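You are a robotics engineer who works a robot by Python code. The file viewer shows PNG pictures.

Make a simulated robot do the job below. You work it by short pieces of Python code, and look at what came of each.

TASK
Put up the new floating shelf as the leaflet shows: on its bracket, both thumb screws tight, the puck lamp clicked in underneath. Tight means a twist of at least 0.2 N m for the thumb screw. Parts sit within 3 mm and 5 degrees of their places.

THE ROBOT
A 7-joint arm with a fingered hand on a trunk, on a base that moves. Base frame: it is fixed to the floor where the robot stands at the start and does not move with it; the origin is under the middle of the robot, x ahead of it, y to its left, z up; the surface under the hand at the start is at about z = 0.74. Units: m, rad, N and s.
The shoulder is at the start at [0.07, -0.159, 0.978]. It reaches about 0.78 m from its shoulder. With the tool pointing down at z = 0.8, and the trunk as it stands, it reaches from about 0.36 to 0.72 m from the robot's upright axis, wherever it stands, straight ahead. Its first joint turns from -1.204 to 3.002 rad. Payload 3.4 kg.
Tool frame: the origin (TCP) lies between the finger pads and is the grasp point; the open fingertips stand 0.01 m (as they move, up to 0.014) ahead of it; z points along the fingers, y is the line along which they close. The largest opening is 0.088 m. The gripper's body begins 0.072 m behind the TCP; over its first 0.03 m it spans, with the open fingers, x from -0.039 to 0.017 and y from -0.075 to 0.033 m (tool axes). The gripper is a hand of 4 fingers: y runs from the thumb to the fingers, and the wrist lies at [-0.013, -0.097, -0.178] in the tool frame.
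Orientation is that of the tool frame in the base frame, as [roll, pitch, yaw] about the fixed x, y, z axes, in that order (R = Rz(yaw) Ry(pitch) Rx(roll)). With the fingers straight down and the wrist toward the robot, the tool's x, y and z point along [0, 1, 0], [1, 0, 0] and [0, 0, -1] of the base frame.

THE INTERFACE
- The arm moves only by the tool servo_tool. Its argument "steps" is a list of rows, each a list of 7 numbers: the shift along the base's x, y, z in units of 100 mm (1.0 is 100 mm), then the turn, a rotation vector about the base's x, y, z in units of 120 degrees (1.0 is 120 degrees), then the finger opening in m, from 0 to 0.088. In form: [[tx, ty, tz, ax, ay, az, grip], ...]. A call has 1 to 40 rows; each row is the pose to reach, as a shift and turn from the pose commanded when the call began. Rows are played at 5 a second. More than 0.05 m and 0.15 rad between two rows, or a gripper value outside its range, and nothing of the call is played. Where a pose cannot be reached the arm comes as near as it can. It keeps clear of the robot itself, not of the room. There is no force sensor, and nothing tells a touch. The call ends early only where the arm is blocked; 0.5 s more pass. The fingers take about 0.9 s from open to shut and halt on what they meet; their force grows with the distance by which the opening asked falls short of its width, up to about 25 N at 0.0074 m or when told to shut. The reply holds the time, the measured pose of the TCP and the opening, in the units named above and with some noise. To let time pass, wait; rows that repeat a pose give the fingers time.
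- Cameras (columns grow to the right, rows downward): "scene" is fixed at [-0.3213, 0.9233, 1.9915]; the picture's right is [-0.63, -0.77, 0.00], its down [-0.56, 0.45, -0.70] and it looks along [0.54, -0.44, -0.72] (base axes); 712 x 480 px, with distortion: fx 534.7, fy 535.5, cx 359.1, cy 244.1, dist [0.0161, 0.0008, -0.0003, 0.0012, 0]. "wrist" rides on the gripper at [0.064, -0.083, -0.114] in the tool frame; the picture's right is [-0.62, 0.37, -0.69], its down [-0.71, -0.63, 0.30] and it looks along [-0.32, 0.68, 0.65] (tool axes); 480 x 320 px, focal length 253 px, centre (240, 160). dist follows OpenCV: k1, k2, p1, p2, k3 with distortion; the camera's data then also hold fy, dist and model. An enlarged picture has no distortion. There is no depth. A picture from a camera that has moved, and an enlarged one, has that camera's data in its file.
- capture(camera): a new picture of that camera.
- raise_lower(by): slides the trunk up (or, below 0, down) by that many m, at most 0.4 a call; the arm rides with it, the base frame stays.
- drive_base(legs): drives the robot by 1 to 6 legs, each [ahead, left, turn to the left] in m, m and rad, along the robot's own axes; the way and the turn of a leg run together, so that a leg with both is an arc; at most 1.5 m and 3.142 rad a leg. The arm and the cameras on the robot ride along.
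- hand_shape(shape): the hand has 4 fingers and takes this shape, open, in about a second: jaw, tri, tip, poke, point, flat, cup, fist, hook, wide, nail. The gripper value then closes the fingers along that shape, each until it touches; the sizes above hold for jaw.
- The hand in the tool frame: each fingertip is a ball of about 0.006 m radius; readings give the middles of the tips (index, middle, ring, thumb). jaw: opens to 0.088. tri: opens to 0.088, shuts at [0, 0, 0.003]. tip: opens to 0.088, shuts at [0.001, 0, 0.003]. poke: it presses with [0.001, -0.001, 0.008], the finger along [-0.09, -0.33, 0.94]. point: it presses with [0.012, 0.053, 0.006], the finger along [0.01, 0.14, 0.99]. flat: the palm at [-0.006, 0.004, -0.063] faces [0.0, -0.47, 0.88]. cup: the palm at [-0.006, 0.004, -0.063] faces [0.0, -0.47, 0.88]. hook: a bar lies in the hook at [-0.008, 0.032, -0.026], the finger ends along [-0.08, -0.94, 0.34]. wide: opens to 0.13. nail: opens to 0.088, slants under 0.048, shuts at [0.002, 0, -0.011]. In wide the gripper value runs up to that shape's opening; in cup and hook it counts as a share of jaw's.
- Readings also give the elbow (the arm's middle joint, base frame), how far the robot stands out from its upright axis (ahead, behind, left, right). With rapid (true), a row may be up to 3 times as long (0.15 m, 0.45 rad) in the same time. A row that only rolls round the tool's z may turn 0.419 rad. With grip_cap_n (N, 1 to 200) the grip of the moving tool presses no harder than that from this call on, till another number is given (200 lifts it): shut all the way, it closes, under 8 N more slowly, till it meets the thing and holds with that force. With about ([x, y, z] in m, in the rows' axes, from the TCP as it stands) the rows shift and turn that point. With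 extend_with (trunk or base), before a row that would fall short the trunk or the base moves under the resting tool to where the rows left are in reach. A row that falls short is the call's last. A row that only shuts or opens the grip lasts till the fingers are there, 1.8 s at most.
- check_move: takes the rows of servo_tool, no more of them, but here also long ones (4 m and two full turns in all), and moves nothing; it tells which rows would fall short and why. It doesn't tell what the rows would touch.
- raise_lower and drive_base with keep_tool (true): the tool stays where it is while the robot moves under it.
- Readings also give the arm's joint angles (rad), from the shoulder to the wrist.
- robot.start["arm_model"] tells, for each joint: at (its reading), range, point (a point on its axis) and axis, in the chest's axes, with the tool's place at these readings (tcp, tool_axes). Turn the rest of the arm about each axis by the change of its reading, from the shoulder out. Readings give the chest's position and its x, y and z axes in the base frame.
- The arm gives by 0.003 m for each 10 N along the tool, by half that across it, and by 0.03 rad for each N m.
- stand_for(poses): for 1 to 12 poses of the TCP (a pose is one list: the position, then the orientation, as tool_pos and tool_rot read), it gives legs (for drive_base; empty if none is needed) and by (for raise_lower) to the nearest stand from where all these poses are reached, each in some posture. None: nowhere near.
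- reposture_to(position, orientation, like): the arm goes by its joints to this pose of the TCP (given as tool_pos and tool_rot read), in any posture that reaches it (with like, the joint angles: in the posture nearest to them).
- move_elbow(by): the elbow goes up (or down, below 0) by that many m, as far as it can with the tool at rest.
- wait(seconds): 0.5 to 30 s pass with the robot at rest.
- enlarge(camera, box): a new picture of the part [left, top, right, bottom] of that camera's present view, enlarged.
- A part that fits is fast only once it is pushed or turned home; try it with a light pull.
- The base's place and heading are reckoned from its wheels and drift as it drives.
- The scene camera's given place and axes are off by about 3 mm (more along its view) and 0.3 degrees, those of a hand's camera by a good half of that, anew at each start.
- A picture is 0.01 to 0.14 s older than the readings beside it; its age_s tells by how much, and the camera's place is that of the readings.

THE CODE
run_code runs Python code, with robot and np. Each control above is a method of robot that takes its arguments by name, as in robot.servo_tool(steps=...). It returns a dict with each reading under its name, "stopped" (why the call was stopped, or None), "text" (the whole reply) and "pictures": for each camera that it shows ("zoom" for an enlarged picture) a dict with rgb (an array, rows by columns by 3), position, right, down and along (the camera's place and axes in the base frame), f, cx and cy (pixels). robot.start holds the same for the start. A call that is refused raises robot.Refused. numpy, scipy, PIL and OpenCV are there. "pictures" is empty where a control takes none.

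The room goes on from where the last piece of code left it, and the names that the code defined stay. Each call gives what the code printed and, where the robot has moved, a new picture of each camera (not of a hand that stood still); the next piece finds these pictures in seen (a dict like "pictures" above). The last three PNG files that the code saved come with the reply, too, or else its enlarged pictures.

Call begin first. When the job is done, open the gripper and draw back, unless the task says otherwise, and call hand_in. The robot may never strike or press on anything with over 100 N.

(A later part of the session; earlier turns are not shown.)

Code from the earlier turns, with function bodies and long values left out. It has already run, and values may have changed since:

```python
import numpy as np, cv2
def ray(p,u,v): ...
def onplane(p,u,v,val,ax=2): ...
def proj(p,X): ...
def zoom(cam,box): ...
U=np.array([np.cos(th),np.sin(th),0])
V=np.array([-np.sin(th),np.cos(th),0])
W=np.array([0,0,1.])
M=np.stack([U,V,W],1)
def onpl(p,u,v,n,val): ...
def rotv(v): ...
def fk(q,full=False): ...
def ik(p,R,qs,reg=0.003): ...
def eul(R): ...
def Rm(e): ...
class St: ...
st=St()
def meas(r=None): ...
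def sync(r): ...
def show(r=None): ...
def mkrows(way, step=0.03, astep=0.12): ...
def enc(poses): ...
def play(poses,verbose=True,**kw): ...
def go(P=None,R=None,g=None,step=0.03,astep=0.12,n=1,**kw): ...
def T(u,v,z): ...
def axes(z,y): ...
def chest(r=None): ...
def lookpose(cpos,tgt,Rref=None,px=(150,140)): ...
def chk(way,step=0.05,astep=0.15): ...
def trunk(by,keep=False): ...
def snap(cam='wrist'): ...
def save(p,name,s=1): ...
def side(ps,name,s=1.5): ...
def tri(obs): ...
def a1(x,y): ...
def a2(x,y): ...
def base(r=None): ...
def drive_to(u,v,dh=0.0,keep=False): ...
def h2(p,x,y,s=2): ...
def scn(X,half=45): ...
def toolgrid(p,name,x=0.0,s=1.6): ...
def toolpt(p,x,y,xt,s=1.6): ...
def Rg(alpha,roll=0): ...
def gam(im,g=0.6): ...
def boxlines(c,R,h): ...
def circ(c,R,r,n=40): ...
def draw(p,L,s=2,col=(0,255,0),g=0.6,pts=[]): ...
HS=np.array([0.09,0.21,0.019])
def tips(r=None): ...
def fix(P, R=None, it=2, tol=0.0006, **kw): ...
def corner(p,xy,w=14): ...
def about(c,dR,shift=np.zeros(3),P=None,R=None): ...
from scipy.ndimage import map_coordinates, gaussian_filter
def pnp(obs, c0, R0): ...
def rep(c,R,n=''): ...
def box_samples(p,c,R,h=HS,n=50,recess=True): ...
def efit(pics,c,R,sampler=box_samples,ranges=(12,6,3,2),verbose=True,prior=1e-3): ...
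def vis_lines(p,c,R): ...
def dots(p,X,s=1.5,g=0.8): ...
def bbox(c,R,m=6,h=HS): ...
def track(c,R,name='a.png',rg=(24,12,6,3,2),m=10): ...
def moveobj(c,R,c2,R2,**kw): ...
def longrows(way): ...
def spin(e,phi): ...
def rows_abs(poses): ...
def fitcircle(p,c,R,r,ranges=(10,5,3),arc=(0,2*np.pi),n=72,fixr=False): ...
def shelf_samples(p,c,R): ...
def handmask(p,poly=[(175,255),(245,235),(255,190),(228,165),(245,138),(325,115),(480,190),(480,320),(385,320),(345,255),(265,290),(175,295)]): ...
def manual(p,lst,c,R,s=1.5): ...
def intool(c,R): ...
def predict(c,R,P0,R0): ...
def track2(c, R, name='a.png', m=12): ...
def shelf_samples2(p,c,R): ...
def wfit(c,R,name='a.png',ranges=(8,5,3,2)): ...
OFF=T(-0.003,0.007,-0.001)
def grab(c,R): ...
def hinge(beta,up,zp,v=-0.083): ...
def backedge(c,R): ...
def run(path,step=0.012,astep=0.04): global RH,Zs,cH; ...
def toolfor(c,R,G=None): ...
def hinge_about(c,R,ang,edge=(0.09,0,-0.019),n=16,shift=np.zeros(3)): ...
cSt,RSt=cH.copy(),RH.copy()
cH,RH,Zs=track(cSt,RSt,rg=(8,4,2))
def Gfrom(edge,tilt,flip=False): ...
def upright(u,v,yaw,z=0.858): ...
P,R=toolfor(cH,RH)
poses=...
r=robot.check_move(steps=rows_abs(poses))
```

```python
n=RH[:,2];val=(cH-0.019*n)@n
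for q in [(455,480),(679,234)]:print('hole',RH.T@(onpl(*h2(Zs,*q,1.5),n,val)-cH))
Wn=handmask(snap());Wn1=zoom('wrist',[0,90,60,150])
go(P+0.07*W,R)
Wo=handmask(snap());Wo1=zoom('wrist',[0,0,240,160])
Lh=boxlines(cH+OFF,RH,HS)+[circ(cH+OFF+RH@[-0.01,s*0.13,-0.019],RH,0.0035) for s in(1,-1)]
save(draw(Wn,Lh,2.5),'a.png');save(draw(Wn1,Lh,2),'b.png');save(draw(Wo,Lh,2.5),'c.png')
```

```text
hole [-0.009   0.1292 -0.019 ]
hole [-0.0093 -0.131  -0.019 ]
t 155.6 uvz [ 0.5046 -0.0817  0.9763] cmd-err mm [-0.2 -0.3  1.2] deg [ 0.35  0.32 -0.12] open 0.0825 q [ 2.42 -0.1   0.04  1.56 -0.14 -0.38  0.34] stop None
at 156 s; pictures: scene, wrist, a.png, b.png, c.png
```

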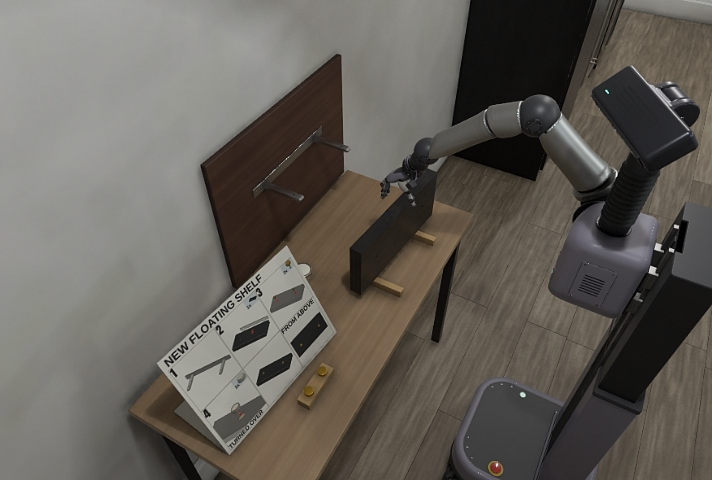

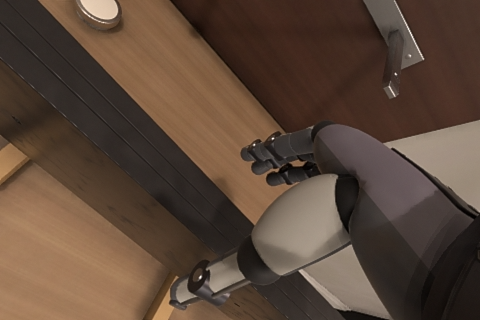

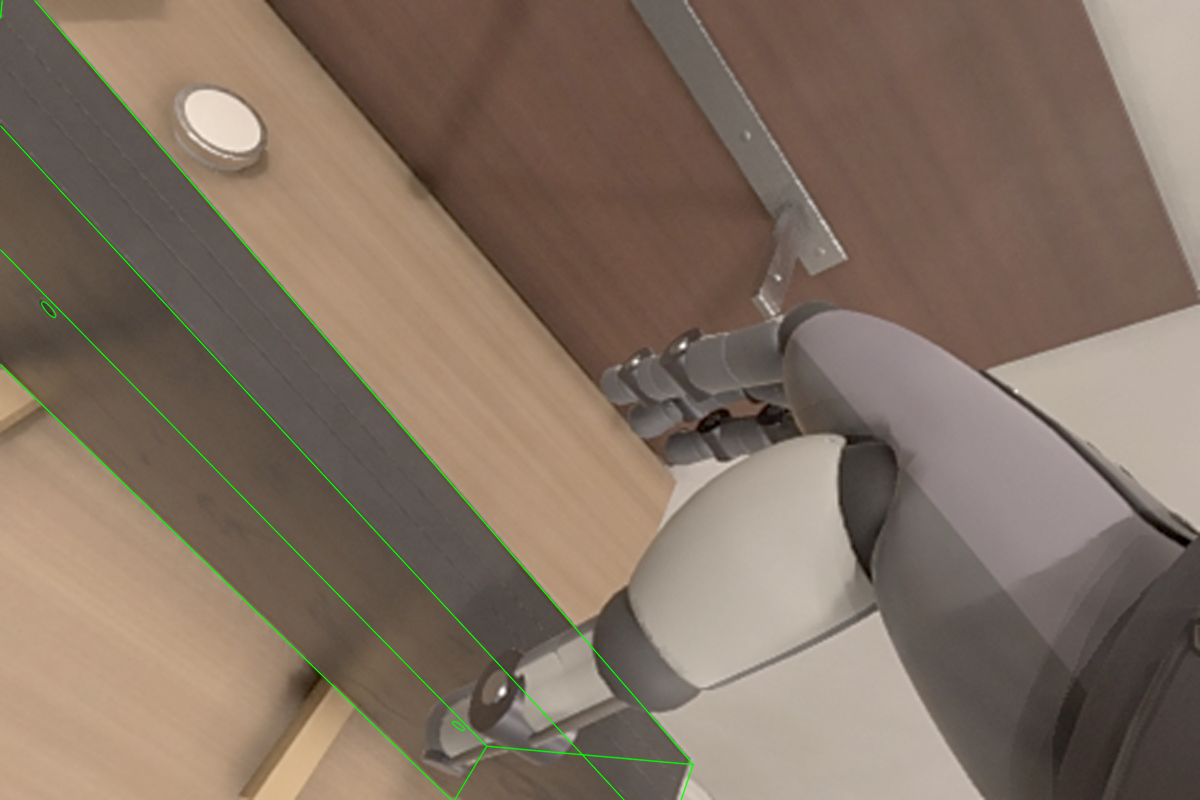

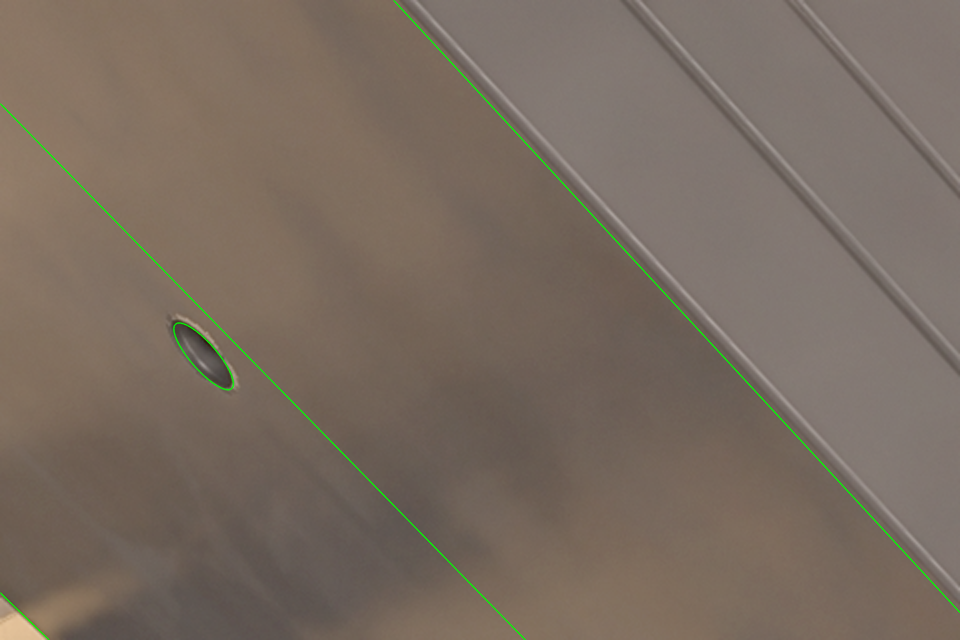

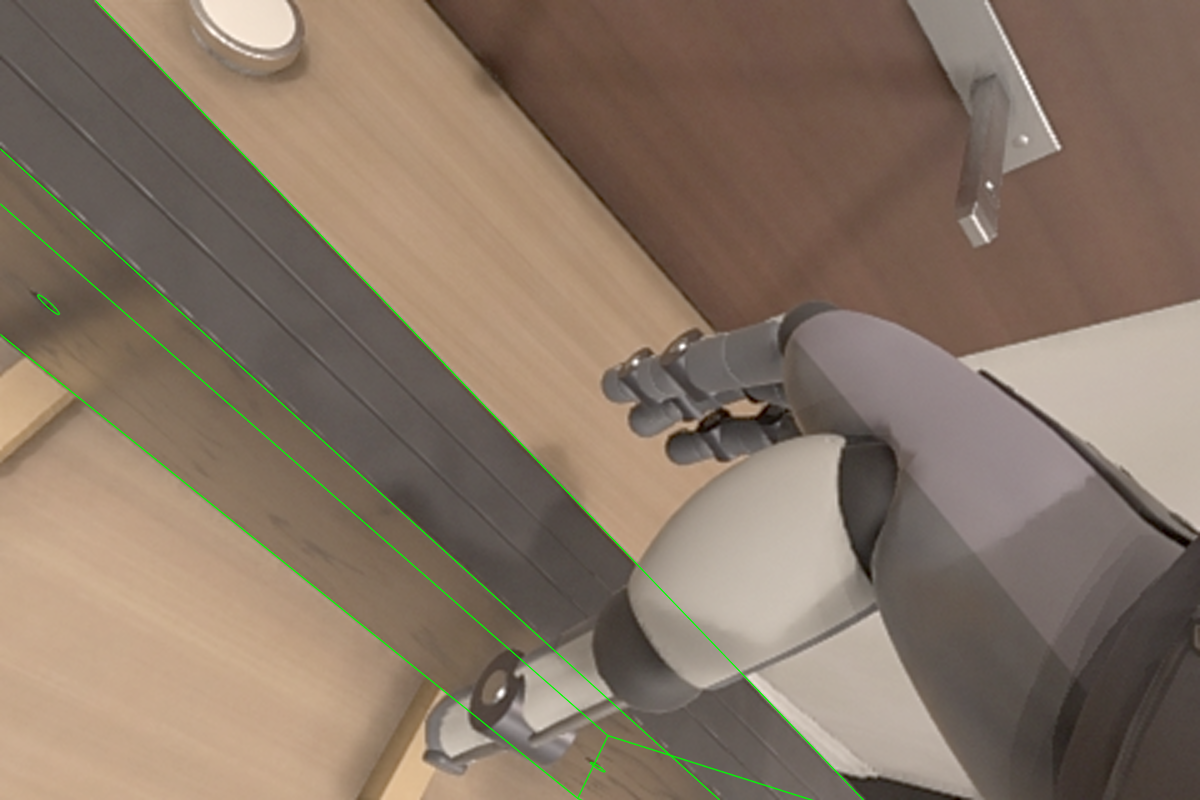

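```python
go(P+0.001*V,R,g=0.07,step=0.008)
go(g=0.036,n=8);go(g=0.0,n=3);go(n=2)
print(st.r['fingertips'])
cH,RH,Zs=track(cH,RH,rg=(8,4,2));backedge(cH,RH);intool(cH,RH)
```

```text
t 157.8 uvz [ 0.5052 -0.0791  0.9056] cmd-err mm [0.4 1.3 0.5] deg [ 0.22  0.22 -0.12] open 0.0717 q [ 2.25 -0.14  0.01  1.54 -0.14 -0.23  0.36] stop None
t 160.6 uvz [ 0.5054 -0.0794  0.9051] cmd-err mm [ 0.6  1.  -0. ] deg [0.07 0.46 0.05] open 0.0359 q [ 2.25 -0.14  0.01  1.54 -0.14 -0.24  0.36] stop None
t 161.6 uvz [ 0.5059 -0.0795  0.9049] cmd-err mm [ 1.1  0.9 -0.2] deg [0.12 0.34 0.28] open 0.0309 q [ 2.25 -0.14  0.01  1.54 -0.14 -0.24  0.36] stop None
t 162.1 uvz [ 0.5059 -0.0795  0.9049] cmd-err mm [ 1.1  0.9 -0.2] deg [0.12 0.34 0.28] open 0.0309 q [ 2.25 -0.14  0.01  1.54 -0.14 -0.24  0.36] stop None
[[0.0049, 0.0252, 0.0029], [-0.0097, 0.0256, 0.0026], [-0.0234, 0.0266, -0.0002], [0.0006, -0.0196, 0.0018]]
  fit n 189 med 0.17 in 0.97
 c [ 0.5109 -0.094   0.8553] rot uvz deg [ 4.61 89.66 -4.86]
back edge lows [array([0.505 , 0.0271, 0.7649]), array([0.5428, 0.0231, 0.7651]), array([ 0.4797, -0.2116,  0.7655]), array([ 0.5175, -0.2156,  0.7657])]
front-edge mid in tool [ -7.1  -4.  -39.2] depth dir [-0.0016  0.1643  0.9864] long dir [1.     0.0057 0.0007]
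at 162 s; pictures: scene, wrist, a.png
```

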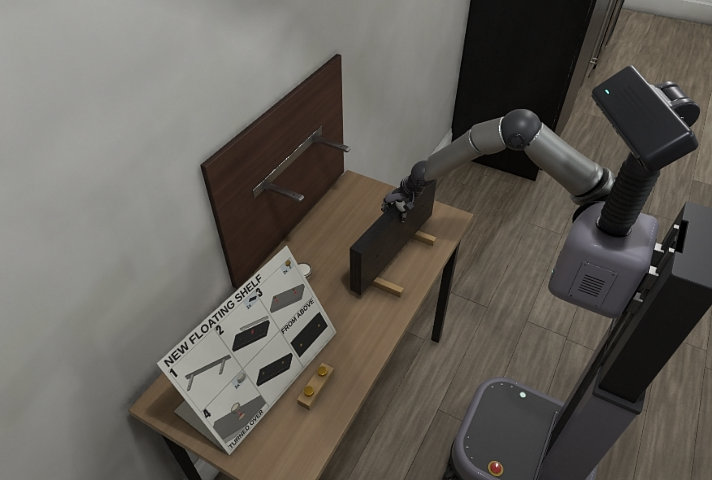

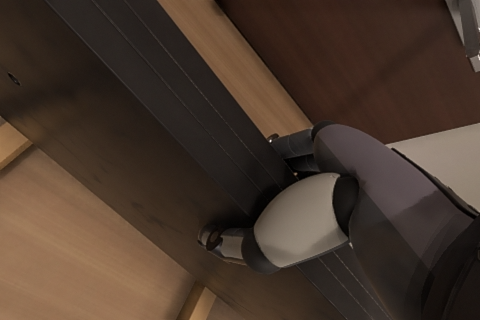

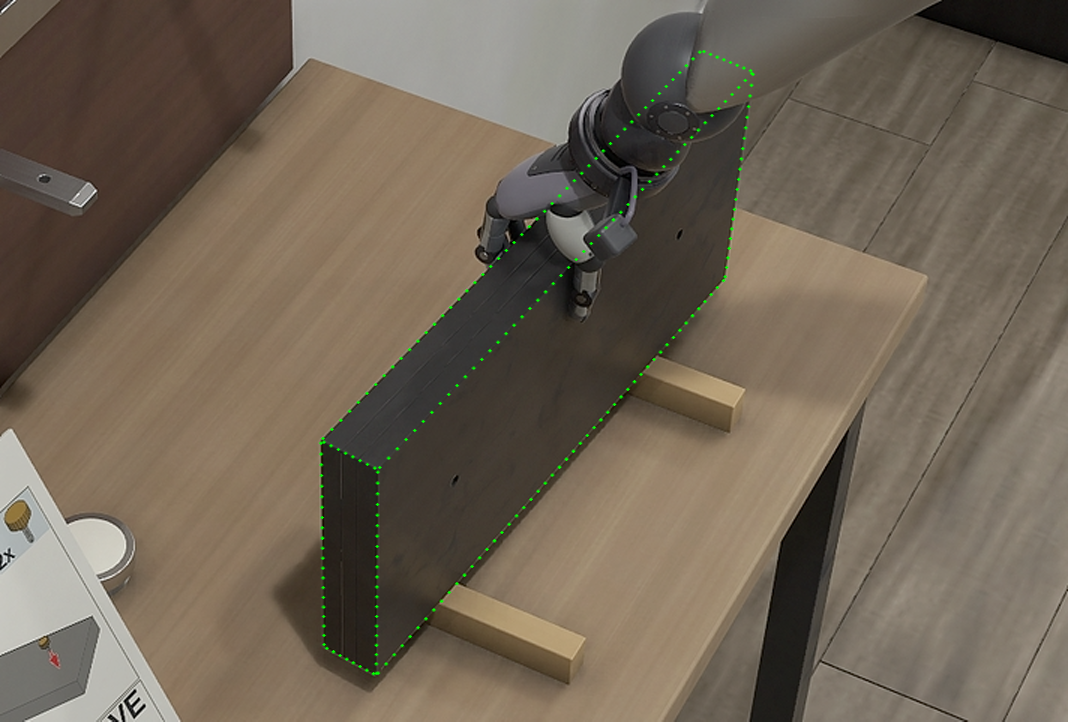

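```python
for k in range(2):
    P0,R0=meas()
    go(st.P+0.006*W,step=0.0015)
    cH,RH,Zs=track(*predict(cH,RH,P0,R0),rg=(12,6,3,2));backedge(cH,RH);intool(cH,RH);print(st.r['fingertips'])
st.r=robot.wait(seconds=4);show()
cH,RH,Zs=track(cH,RH,rg=(12,6,3,2));backedge(cH,RH);intool(cH,RH)
```

```text
t 163.0 uvz [ 0.5055 -0.0796  0.9043] cmd-err mm [ 0.7  0.8 -6.8] deg [0.03 0.58 0.22] open 0.0302 q [ 2.26 -0.14  0.01  1.55 -0.14 -0.24  0.36] stop None
  fit n 180 med 0.23 in 0.94
 c [ 0.5019 -0.0757  0.8698] rot uvz deg [ 5.43 90.39 -3.36]
back edge lows [array([0.494 , 0.0476, 0.7827]), array([0.5319, 0.0439, 0.7823]), array([ 0.4706, -0.1912,  0.7773]), array([ 0.5085, -0.1949,  0.777 ])]
front-edge mid in tool [  8.  -15.7 -52.6] depth dir [0.0254 0.1545 0.9877] long dir [ 0.9997 -0.0072 -0.0246]
[[0.0049, 0.0252, 0.0029], [-0.0099, 0.0257, 0.0043], [-0.0234, 0.0266, -0.0002], [0.0013, -0.0201, 0.0034]]
t 164.4 uvz [ 0.5057 -0.0807  0.9155] cmd-err mm [ 0.9 -0.3 -1.6] deg [ 0.21  0.62 -0.  ] open 0.0296 q [ 2.29 -0.13  0.02  1.56 -0.14 -0.26  0.36] stop None
  fit n 193 med 0.23 in 0.98
 c [ 0.5048 -0.092   0.8616] rot uvz deg [ 8.   93.41 -4.67]
back edge lows [array([0.4975, 0.033 , 0.777 ]), array([0.535 , 0.0278, 0.7745]), array([ 0.4638, -0.2045,  0.7692]), array([ 0.5014, -0.2097,  0.7668])]
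front-edge mid in tool [ -7.8  -3.5 -34.8] depth dir [0.0344 0.1017 0.9942] long dir [ 0.9988  0.0301 -0.0376]
[[0.0049, 0.0252, 0.0029], [-0.0089, 0.0256, 0.0042], [-0.0224, 0.0263, 0.0001], [0.0011, -0.0195, 0.0024]]
t 168.4 uvz [ 0.504  -0.0807  0.9161] cmd-err mm [-0.8 -0.3 -1. ] deg [ 0.19  0.51 -0.  ] open 0.0293 q [ 2.29 -0.13  0.02  1.56 -0.14 -0.26  0.36] stop None
  fit n 179 med 0.22 in 0.91
 c [ 0.492  -0.0631  0.8902] rot uvz deg [ 8.13 95.15 -1.84]
back edge lows [array([0.4787, 0.0646, 0.8103]), array([0.5163, 0.0606, 0.8067]), array([ 0.4518, -0.1734,  0.795 ]), array([ 0.4894, -0.1774,  0.7913])]
front-edge mid in tool [ 17.1 -19.  -60.2] depth dir [0.0642 0.0677 0.9956] long dir [ 0.9979 -0.0027 -0.0642]
at 168 s; pictures: scene, wrist, a.png
```

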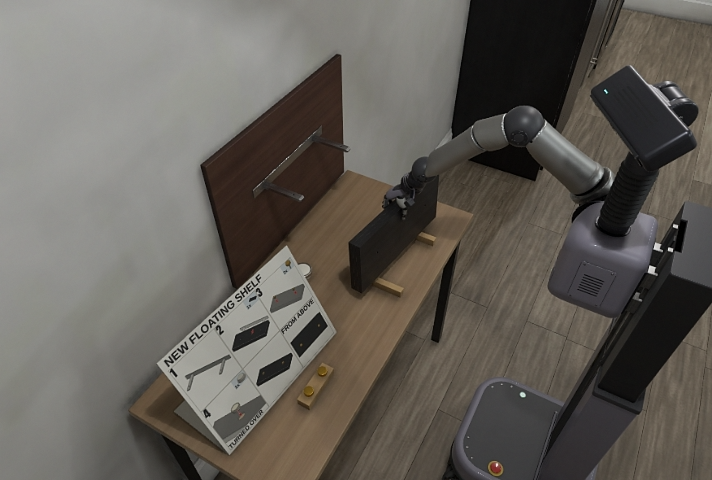

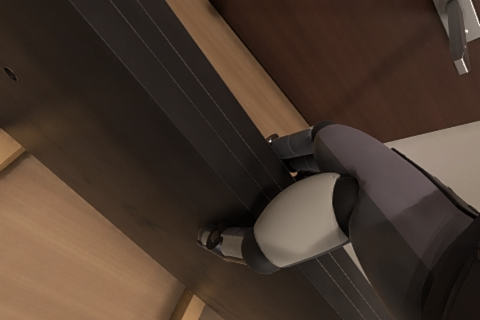

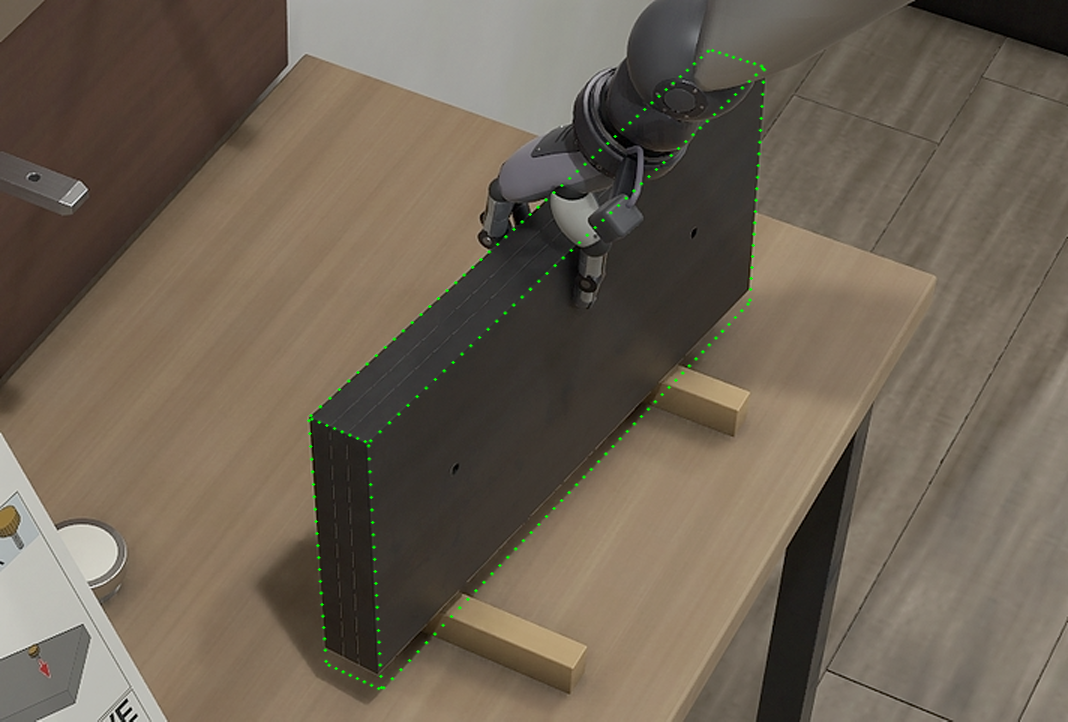

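```python
hl=np.array([-0.01,0.13,-0.019])/HS;hr=np.array([-0.01,-0.13,-0.019])/HS
cH,RH=manual(Zs,[(311,418,(-1,1,1)),(369,441,(-1,1,-1)),(381,673,(1,1,-1)),(326,648,(1,1,1)),(751,289,(1,-1,-1)),(456,468,hl),(694,233,hr)],cSt,RSt)
backedge(cH,RH);intool(cH,RH)
Wp=handmask(snap());save(draw(Wp,boxlines(cH+OFF,RH,HS)+[circ(cH+OFF+RH@[-0.01,s*0.13,-0.019],RH,0.0035) for s in(1,-1)],2.5),'b.png')
```

```text
1.2
  fit n 202 med 0.2 in 0.98
 c [ 0.5053 -0.092   0.8654] rot uvz deg [ 7.54 93.66 -4.23]
back edge lows [array([0.4964, 0.033 , 0.7808]), array([0.534 , 0.0282, 0.7781]), array([ 0.4651, -0.2048,  0.7731]), array([ 0.5027, -0.2096,  0.7705])]
front-edge mid in tool [ -7.5  -1.4 -38.3] depth dir [0.0337 0.0955 0.9949] long dir [ 0.9991  0.0205 -0.0358]
at 168 s; pictures: a.png, b.png
```

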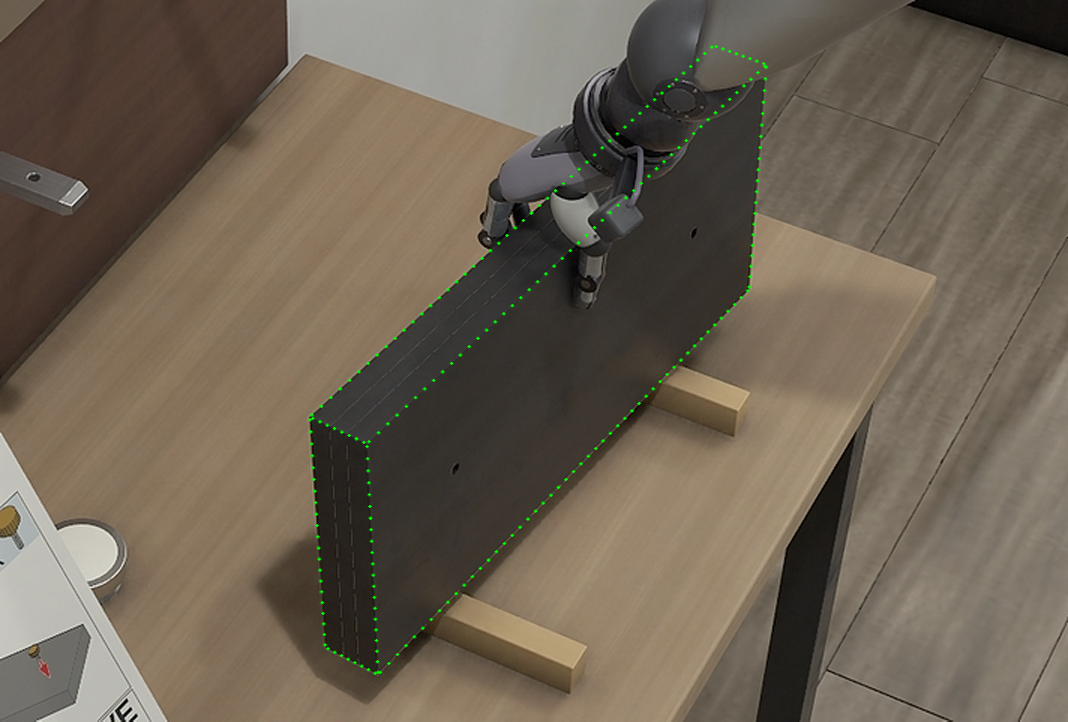

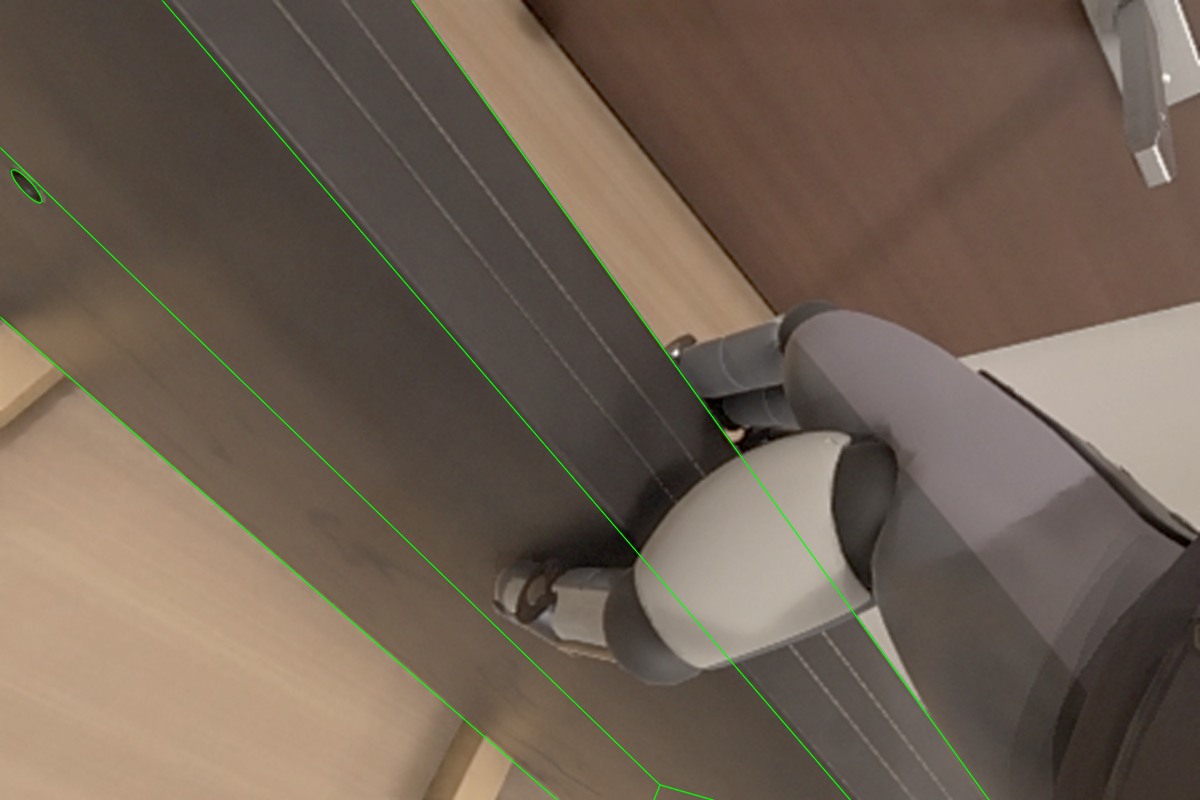

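```python
def wshift(a,b):
    # in-hand drift: compare the wrist views near the screw hole
    g=lambda p:cv2.cvtColor(p['rgb'],cv2.COLOR_RGB2GRAY)
    out=[]
    for p in (a,b):
        x=gaussian_filter(g(p).astype(float),1.0)-gaussian_filter(g(p).astype(float),5);sub=x[55:100,0:35];j=np.unravel_index(sub.argmin(),sub.shape);out.append((int(j[1]),int(j[0]+55)))
    return out
P0,R0=meas();cK,RK=cH.copy(),RH.copy()
d=T(0.48,-0.203,0)-np.r_[cH[:2],0]
go(st.P+d,step=0.008)
piv=T(0.48,-0.203,0.865)+OFF
def turn(deg,per=3.0):
    n=int(np.ceil(abs(deg)/per));s=(1-np.cos(np.linspace(0,np.pi,n+5)[1:]))/2
    return play([(*about(piv,rotv(W*np.radians(deg)*k)),st.g) for k in s])
print(wshift(Wp,snap()))
turn(-55,4)
print(st.r['fingertips'],wshift(Wp,snap()))
c,R=predict(cK,RK,P0,R0);z=zoom('scene',bbox(c,R,15));save(dots(z,vis_lines(z,c,R)),'a.png')
```

```text
t 172.5 uvz [ 0.4797 -0.1937  0.9176] cmd-err mm [ 0.2 -2.3  0.5] deg [ 0.19  0.51 -0.  ] open 0.029 q [ 2.36  0.17 -0.06  1.68 -0.25 -0.19  0.16] stop None
[(6, 69), (6, 68)]
t 176.4 uvz [ 0.4831 -0.1966  0.9175] cmd-err mm [ 0.9 -1.2  0.4] deg [0.23 0.56 0.05] open 0.029 q [ 2.23 -0.31 -0.35  1.55  0.03 -0.51  1.1 ] stop None
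[[0.0049, 0.0252, 0.0029], [-0.0093, 0.0252, 0.0022], [-0.0217, 0.0253, 0.0002], [0.0007, -0.0195, 0.0032]] [(6, 69), (16, 74)]
at 176 s; pictures: scene, wrist, a.png
```

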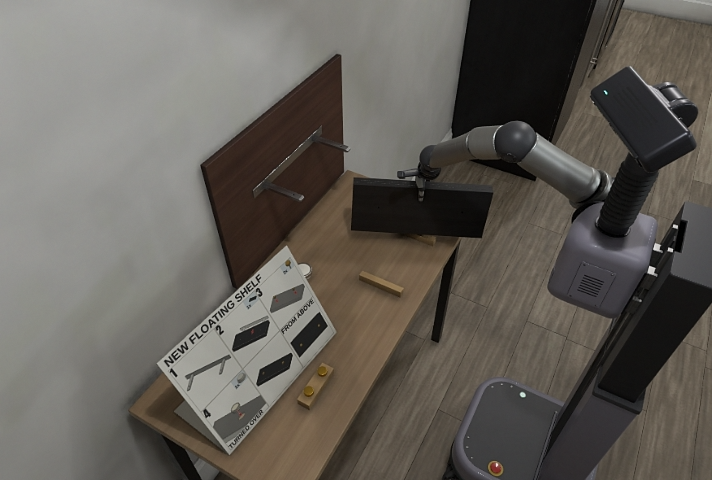

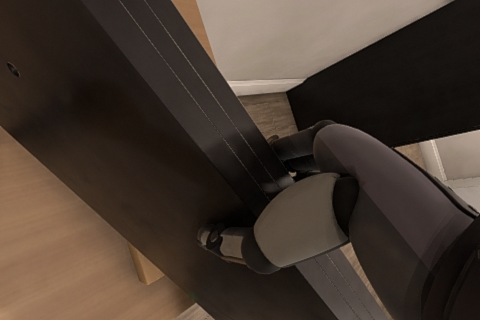

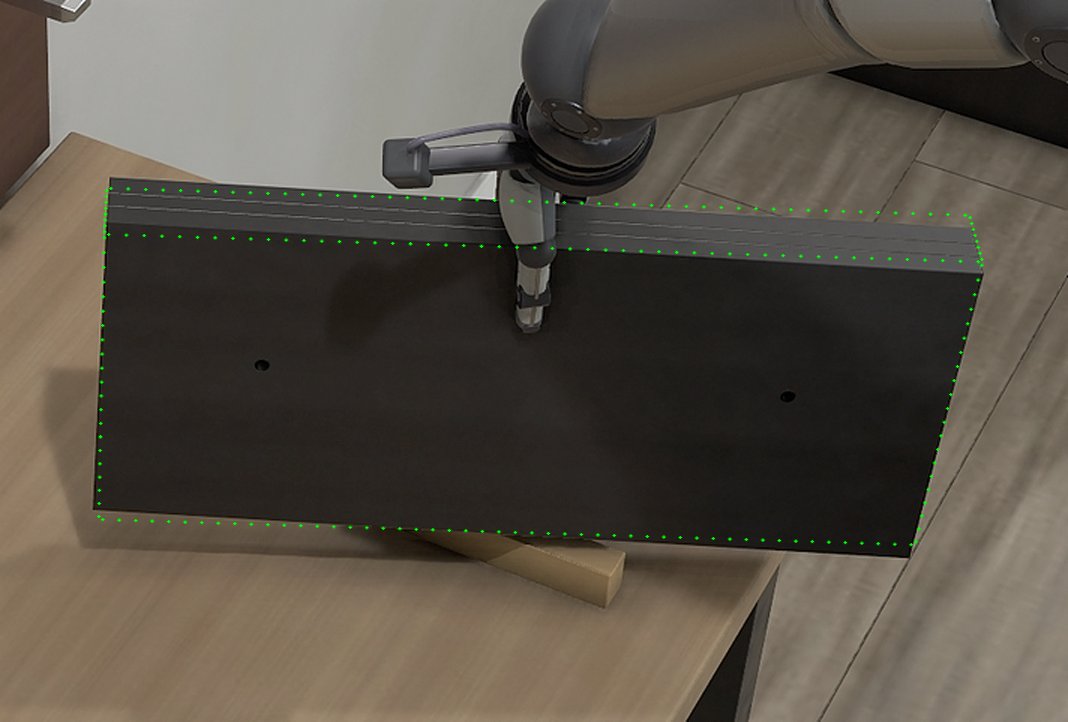

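```python
cK,RK=efit([z],c,R,ranges=(12,6,3,2));rep(cK,RK);backedge(cK,RK);intool(cK,RK);P0,R0=meas()
def yawof(R): return np.degrees(np.arctan2(-(R[:,1]@U),R[:,1]@V))
print(yawof(RK))
go(st.P+0.003*W)
turn(-60,4);print(st.r['fingertips'])
c,R=predict(cK,RK,P0,R0);print(yawof(R))
Wq=snap();save(gam(Wq['rgb']),'b.png',1.5)
turn(-(180+yawof(R)),4);print(st.r['fingertips'])
cH,RH,Zs=track2(*predict(cK,RK,P0,R0));backedge(cH,RH);print(yawof(RH))
```

```text
fit n 208 med 0.24 in 0.99
 c [ 0.4812 -0.2026  0.8677] rot uvz deg [ 53.29  82.37 -46.03]
back edge lows [array([ 0.5803, -0.1244,  0.7846]), array([ 0.5973, -0.1582,  0.7817]), array([ 0.3656, -0.2311,  0.7745]), array([ 0.3826, -0.265 ,  0.7716])]
front-edge mid in tool [ -8.3  -2.8 -38.9] depth dir [0.0544 0.0863 0.9948] long dir [ 0.9977  0.0368 -0.0578]
-63.569518998866634
t 177.0 uvz [ 0.4835 -0.196   0.9199] cmd-err mm [ 1.3 -0.6 -0.2] deg [0.1  0.42 0.33] open 0.029 q [ 2.25 -0.29 -0.33  1.56 -0.01 -0.51  1.13] stop None
t 181.1 uvz [ 0.4803 -0.2006  0.9198] cmd-err mm [ 0.2 -0.4 -0.3] deg [ 0.41 -0.01  0.29] open 0.0289 q [ 2.05 -0.22 -0.37  1.14  0.01 -1.2   2.07] stop None
[[0.0046, 0.0249, 0.0034], [-0.0093, 0.0252, 0.0022], [-0.0228, 0.0253, 0.0011], [-0.0003, -0.0196, 0.0034]]
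-123.32350398196873
t 185.0 uvz [ 0.4742 -0.2024  0.9194] cmd-err mm [-1.  -1.5 -0.7] deg [-0.02 -0.07  0.36] open 0.029 q [ 1.87 -0.07 -0.43  0.77  0.33 -1.64  2.86] stop None
[[0.005, 0.025, 0.0028], [-0.0093, 0.0252, 0.0022], [-0.0224, 0.0236, 0.0014], [0.0003, -0.0194, 0.0019]]
score 0.231
 c [ 0.4718 -0.1903  0.8821] rot uvz deg [ 131.7    -1.72 -121.1 ]
front-edge mid in tool [-22.2   3.9 -52.6] depth dir [0.0328 0.073  0.9968] long dir [ 0.9984  0.0431 -0.036 ]
back edge lows [array([ 0.4981, -0.3127,  0.7973]), array([ 0.4602, -0.3127,  0.7941]), array([ 0.4984, -0.0728,  0.7909]), array([ 0.4605, -0.0728,  0.7877])]
179.92105731340027
at 185 s; pictures: scene, wrist, b.png, a.png
```

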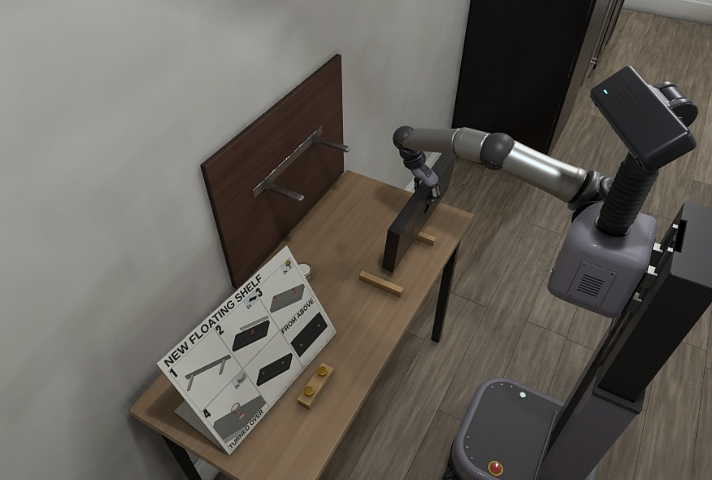

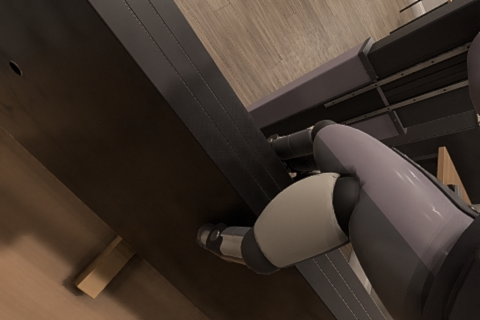

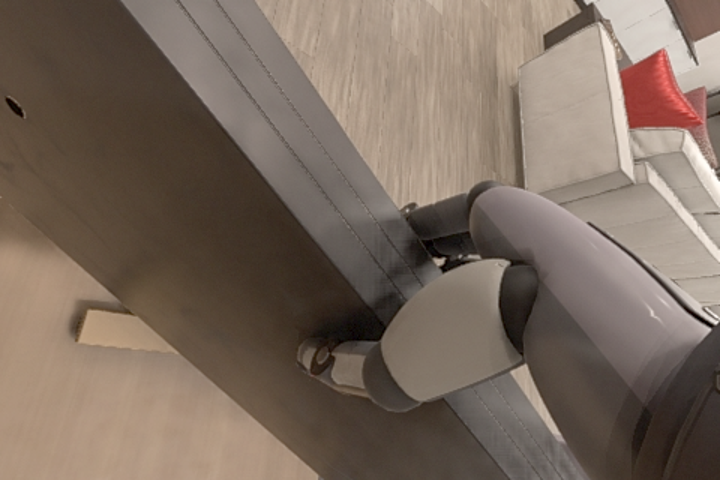

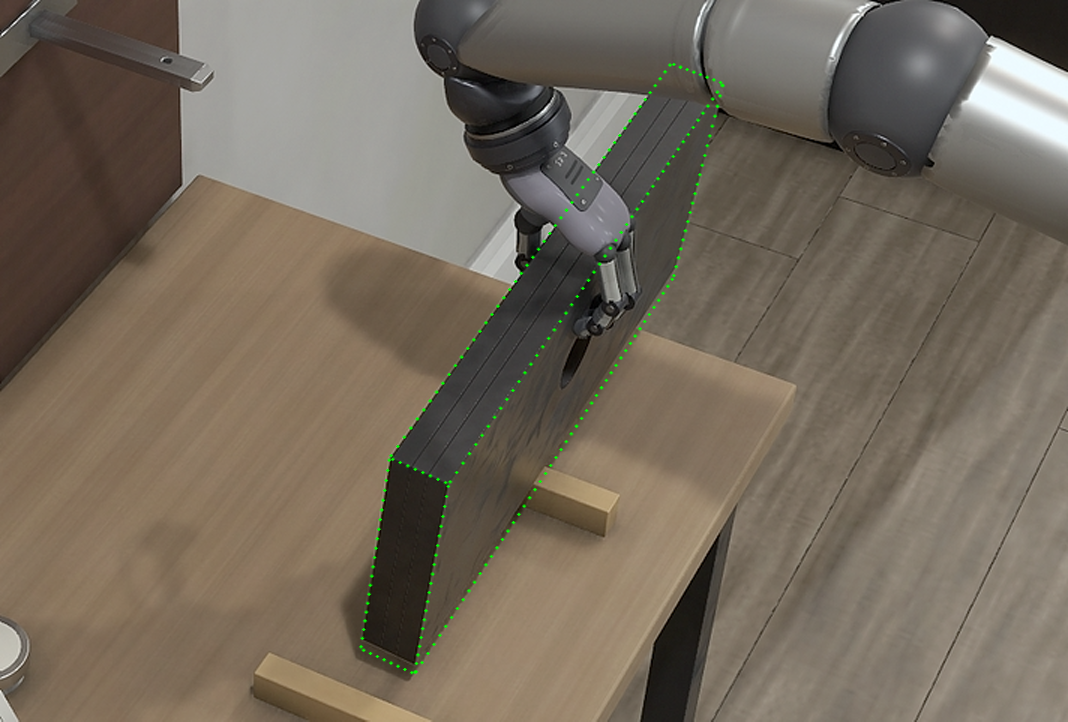

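```python
c,R=predict(cK,RK,P0,R0);rep(c,R);backedge(c,R)
way=[(st.P+0.008*W,None,None),(st.P+0.008*W+0.12*V,None,None)]
r=robot.check_move(steps=enc(mkrows(way,0.01)));print(r['text'].split('\n')[0])
play(mkrows(way,0.008))
c,R=predict(cK,RK,P0,R0);backedge(c,R)
P2,R2=about(c+OFF,rotv(V*np.radians(2.5)),-0.016*W)
go(P2,R2,step=0.002)
c,R=predict(cK,RK,P0,R0);backedge(c,R);print(st.r['fingertips'])
Zs=zoom('scene',bbox(c,R,12));save(dots(Zs,vis_lines(Zs,c,R)),'a.png')
```

```text
c [ 0.48   -0.2058  0.8696] rot uvz deg [ 130.16   -2.9  -121.2 ]
back edge lows [array([ 0.5055, -0.33  ,  0.7872]), array([ 0.4676, -0.3301,  0.7845]), array([ 0.5052, -0.0903,  0.7754]), array([ 0.4672, -0.0904,  0.7727])]
every row is in reach
t 189.3 uvz [ 0.4753 -0.0827  0.928 ] cmd-err mm [ 0.1 -1.8 -0.1] deg [-0.08 -0.07  0.36] open 0.0289 q [ 1.87 -0.32 -0.5   0.75  0.55 -1.71  3.02] stop None
back edge lows [array([ 0.5066, -0.2104,  0.7959]), array([ 0.4687, -0.2106,  0.7932]), array([0.5063, 0.0293, 0.7838]), array([0.4684, 0.0291, 0.7811])]
t 191.7 uvz [ 0.4767 -0.0813  0.9122] cmd-err mm [-0.8 -0.4  0. ] deg [-0.12 -0.11 -0.15] open 0.0287 q [ 1.74 -0.31 -0.69  0.59  0.7  -1.83  3.02] stop None
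back edge lows [array([ 0.5011, -0.2093,  0.7792]), array([ 0.4631, -0.2092,  0.7781]), array([0.5024, 0.0304, 0.7669]), array([0.4644, 0.0305, 0.7658])]
[[0.005, 0.0254, 0.0035], [-0.0093, 0.0252, 0.0022], [-0.0235, 0.0235, -0.0002], [0.0011, -0.0197, 0.0021]]
at 192 s; pictures: scene, wrist, a.png
```

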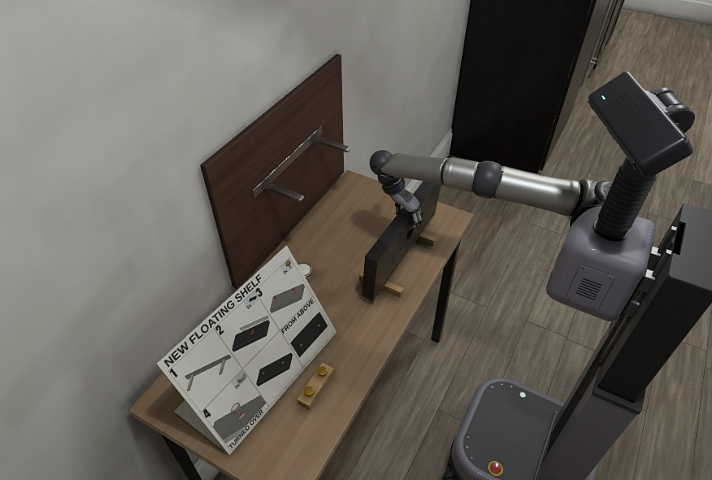

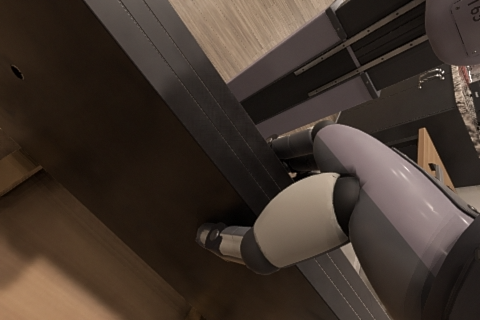

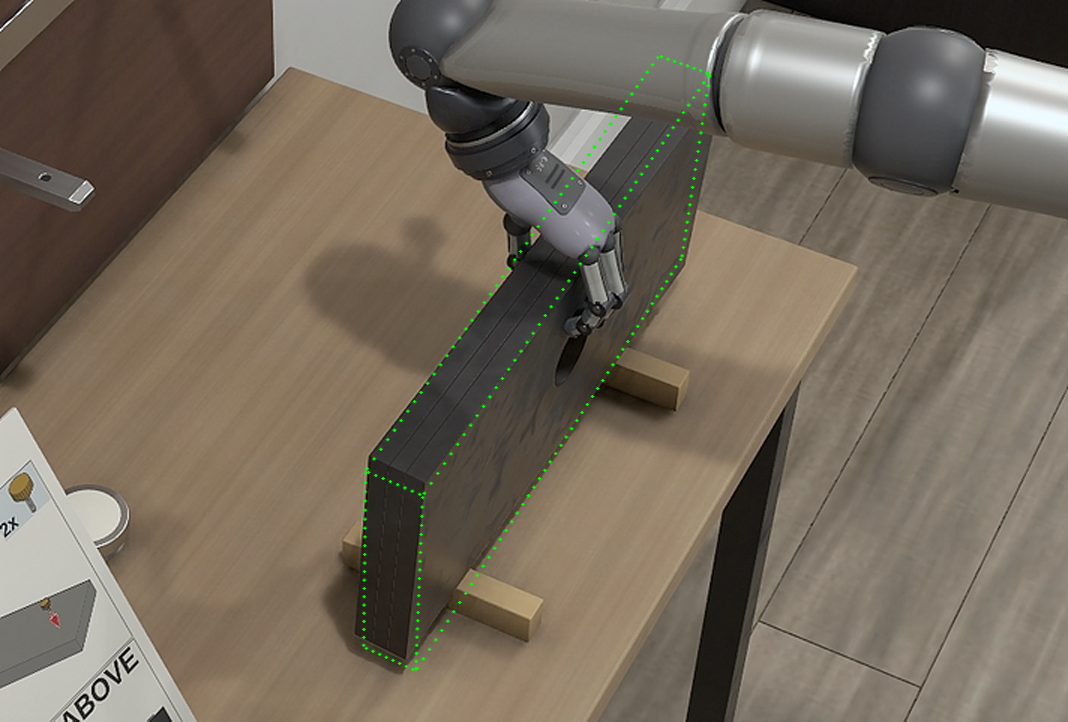

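```python
go(st.P-0.008*W,step=0.002)
Zs=zoom('scene',bbox(c,R,12));save(gam(Zs['rgb'],0.8),'b.png',1.5);print(st.r['fingertips'])
```

```text
t 192.8 uvz [ 0.476  -0.082   0.9096] cmd-err mm [-1.4 -1.1  5.4] deg [-0.12 -0.28 -0.21] open 0.0287 q [ 1.74 -0.33 -0.74  0.59  0.75 -1.84  3.01] stop None
[[0.0049, 0.0262, 0.0037], [-0.0098, 0.0239, 0.0028], [-0.0233, 0.0244, 0.0008], [0.0011, -0.0197, 0.0021]]
at 193 s; pictures: scene, wrist, b.png
```

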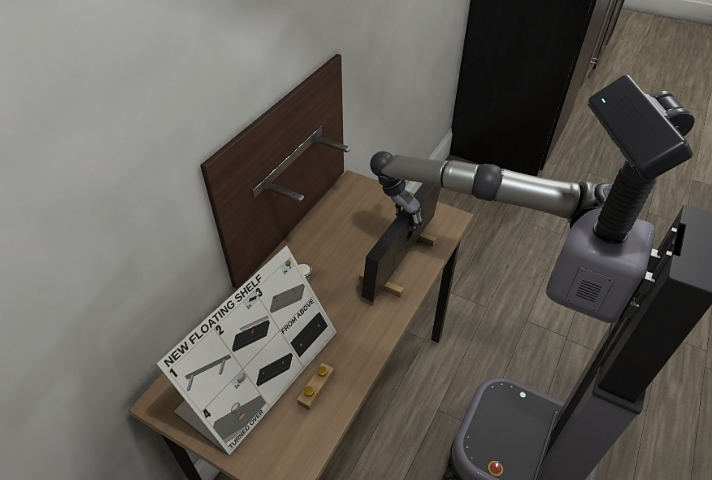

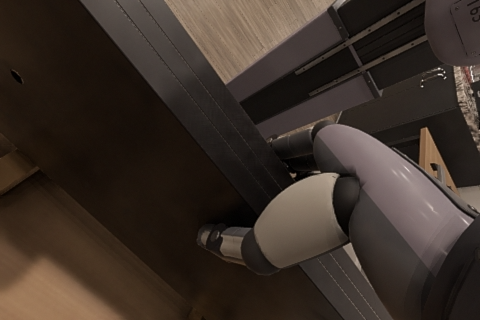

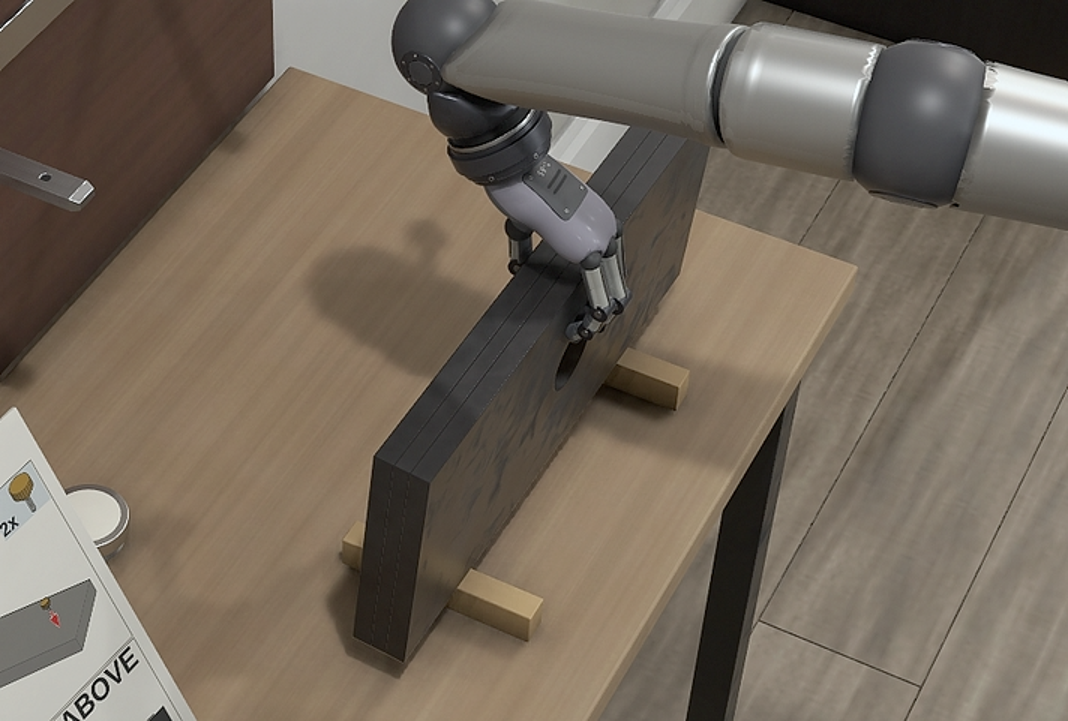

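```python
cH,RH=manual(Zs,[(374,454,(-1,-1,-1)),(428,483,(-1,-1,1)),(404,661,(1,-1,1)),(353,636,(1,-1,-1)),(681,271,(1,1,1))],c,R)
backedge(cH,RH);intool(cH,RH);print(M.T@RH)
```

```text
0.8
  fit n 188 med 0.04 in 0.96
 c [ 0.4795 -0.0884  0.8574] rot uvz deg [-131.43    1.83  121.76]
back edge lows [array([ 0.5023, -0.2093,  0.7695]), array([ 0.4644, -0.2084,  0.7666]), array([0.5083, 0.0306, 0.7687]), array([0.4704, 0.0316, 0.7658])]
front-edge mid in tool [ -1.4   2.1 -37.1] depth dir [0.0099 0.0395 0.9992] long dir [ 0.9981  0.0606 -0.0123]
[[ 0.0762 -0.0248 -0.9968]
 [-0.0051 -0.9997  0.0245]
 [-0.9971  0.0033 -0.0764]]
at 193 s; pictures: a.png
```

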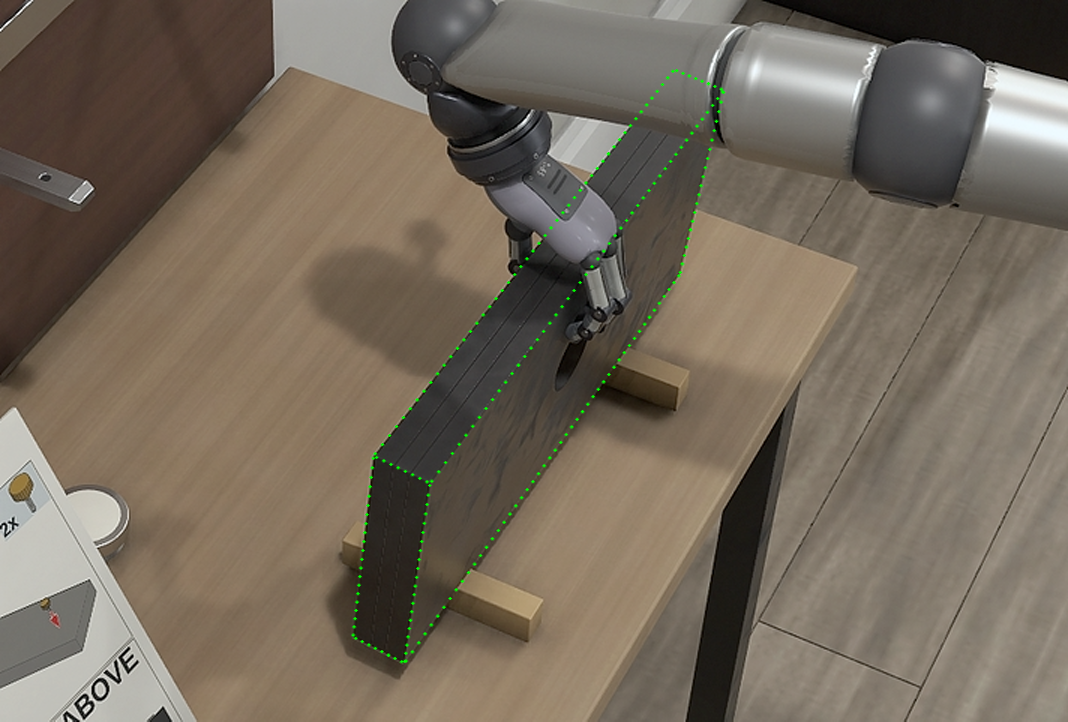

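```python
go(st.P+0.009*U+0.003*W,rotv(-V*np.radians(1.5))@st.R,step=0.002)
st.g=0.03
go(g=0.046,n=8)
go(g=0.064,n=5)
cU,RU=upright(0.4865,-0.088,-181.4,0.856)
cH,RH,Zs=track(cU,RU,rg=(6,3,2));backedge(cH,RH);intool(cH,RH);print(M.T@RH)
Wp=handmask(snap());save(draw(Wp,boxlines(cH+OFF,RH,HS)+[circ(cH+OFF+RH@[-0.01,s*0.13,-0.019],RH,0.0035) for s in(1,-1)],2.5),'b.png')
```

```text
t 194.4 uvz [ 0.4842 -0.081   0.9089] cmd-err mm [-2.2 -0.1  1.7] deg [-0.19  0.36 -0.1 ] open 0.0288 q [ 1.71 -0.3  -0.8   0.51  0.8  -1.87  3.03] stop None
t 197.0 uvz [ 0.485  -0.0807  0.9072] cmd-err mm [-1.4  0.2  0. ] deg [-0.23 -0.22 -0.1 ] open 0.0454 q [ 1.7  -0.31 -0.85  0.5   0.84 -1.87  3.03] stop None
t 199.4 uvz [ 0.485  -0.0807  0.9072] cmd-err mm [-1.4  0.2  0. ] deg [-0.23 -0.22 -0.1 ] open 0.063 q [ 1.7  -0.31 -0.85  0.5   0.84 -1.88  3.03] stop None
  fit n 169 med 0.09 in 0.99
 c [ 0.4863 -0.089   0.8558] rot uvz deg [-126.87    1.76  126.42]
back edge lows [array([ 0.5027, -0.2097,  0.7662]), array([ 0.4647, -0.2088,  0.7661]), array([0.5086, 0.0302, 0.7655]), array([0.4706, 0.0311, 0.7653])]
front-edge mid in tool [  1.1  -3.2 -37.5] depth dir [0.0022 0.1368 0.9906] long dir [ 0.998   0.0627 -0.0108]
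[[ 0.0035 -0.0248 -0.9997]
 [-0.003  -0.9997  0.0248]
 [-1.      0.0029 -0.0036]]
at 199 s; pictures: scene, wrist, a.png, b.png
```

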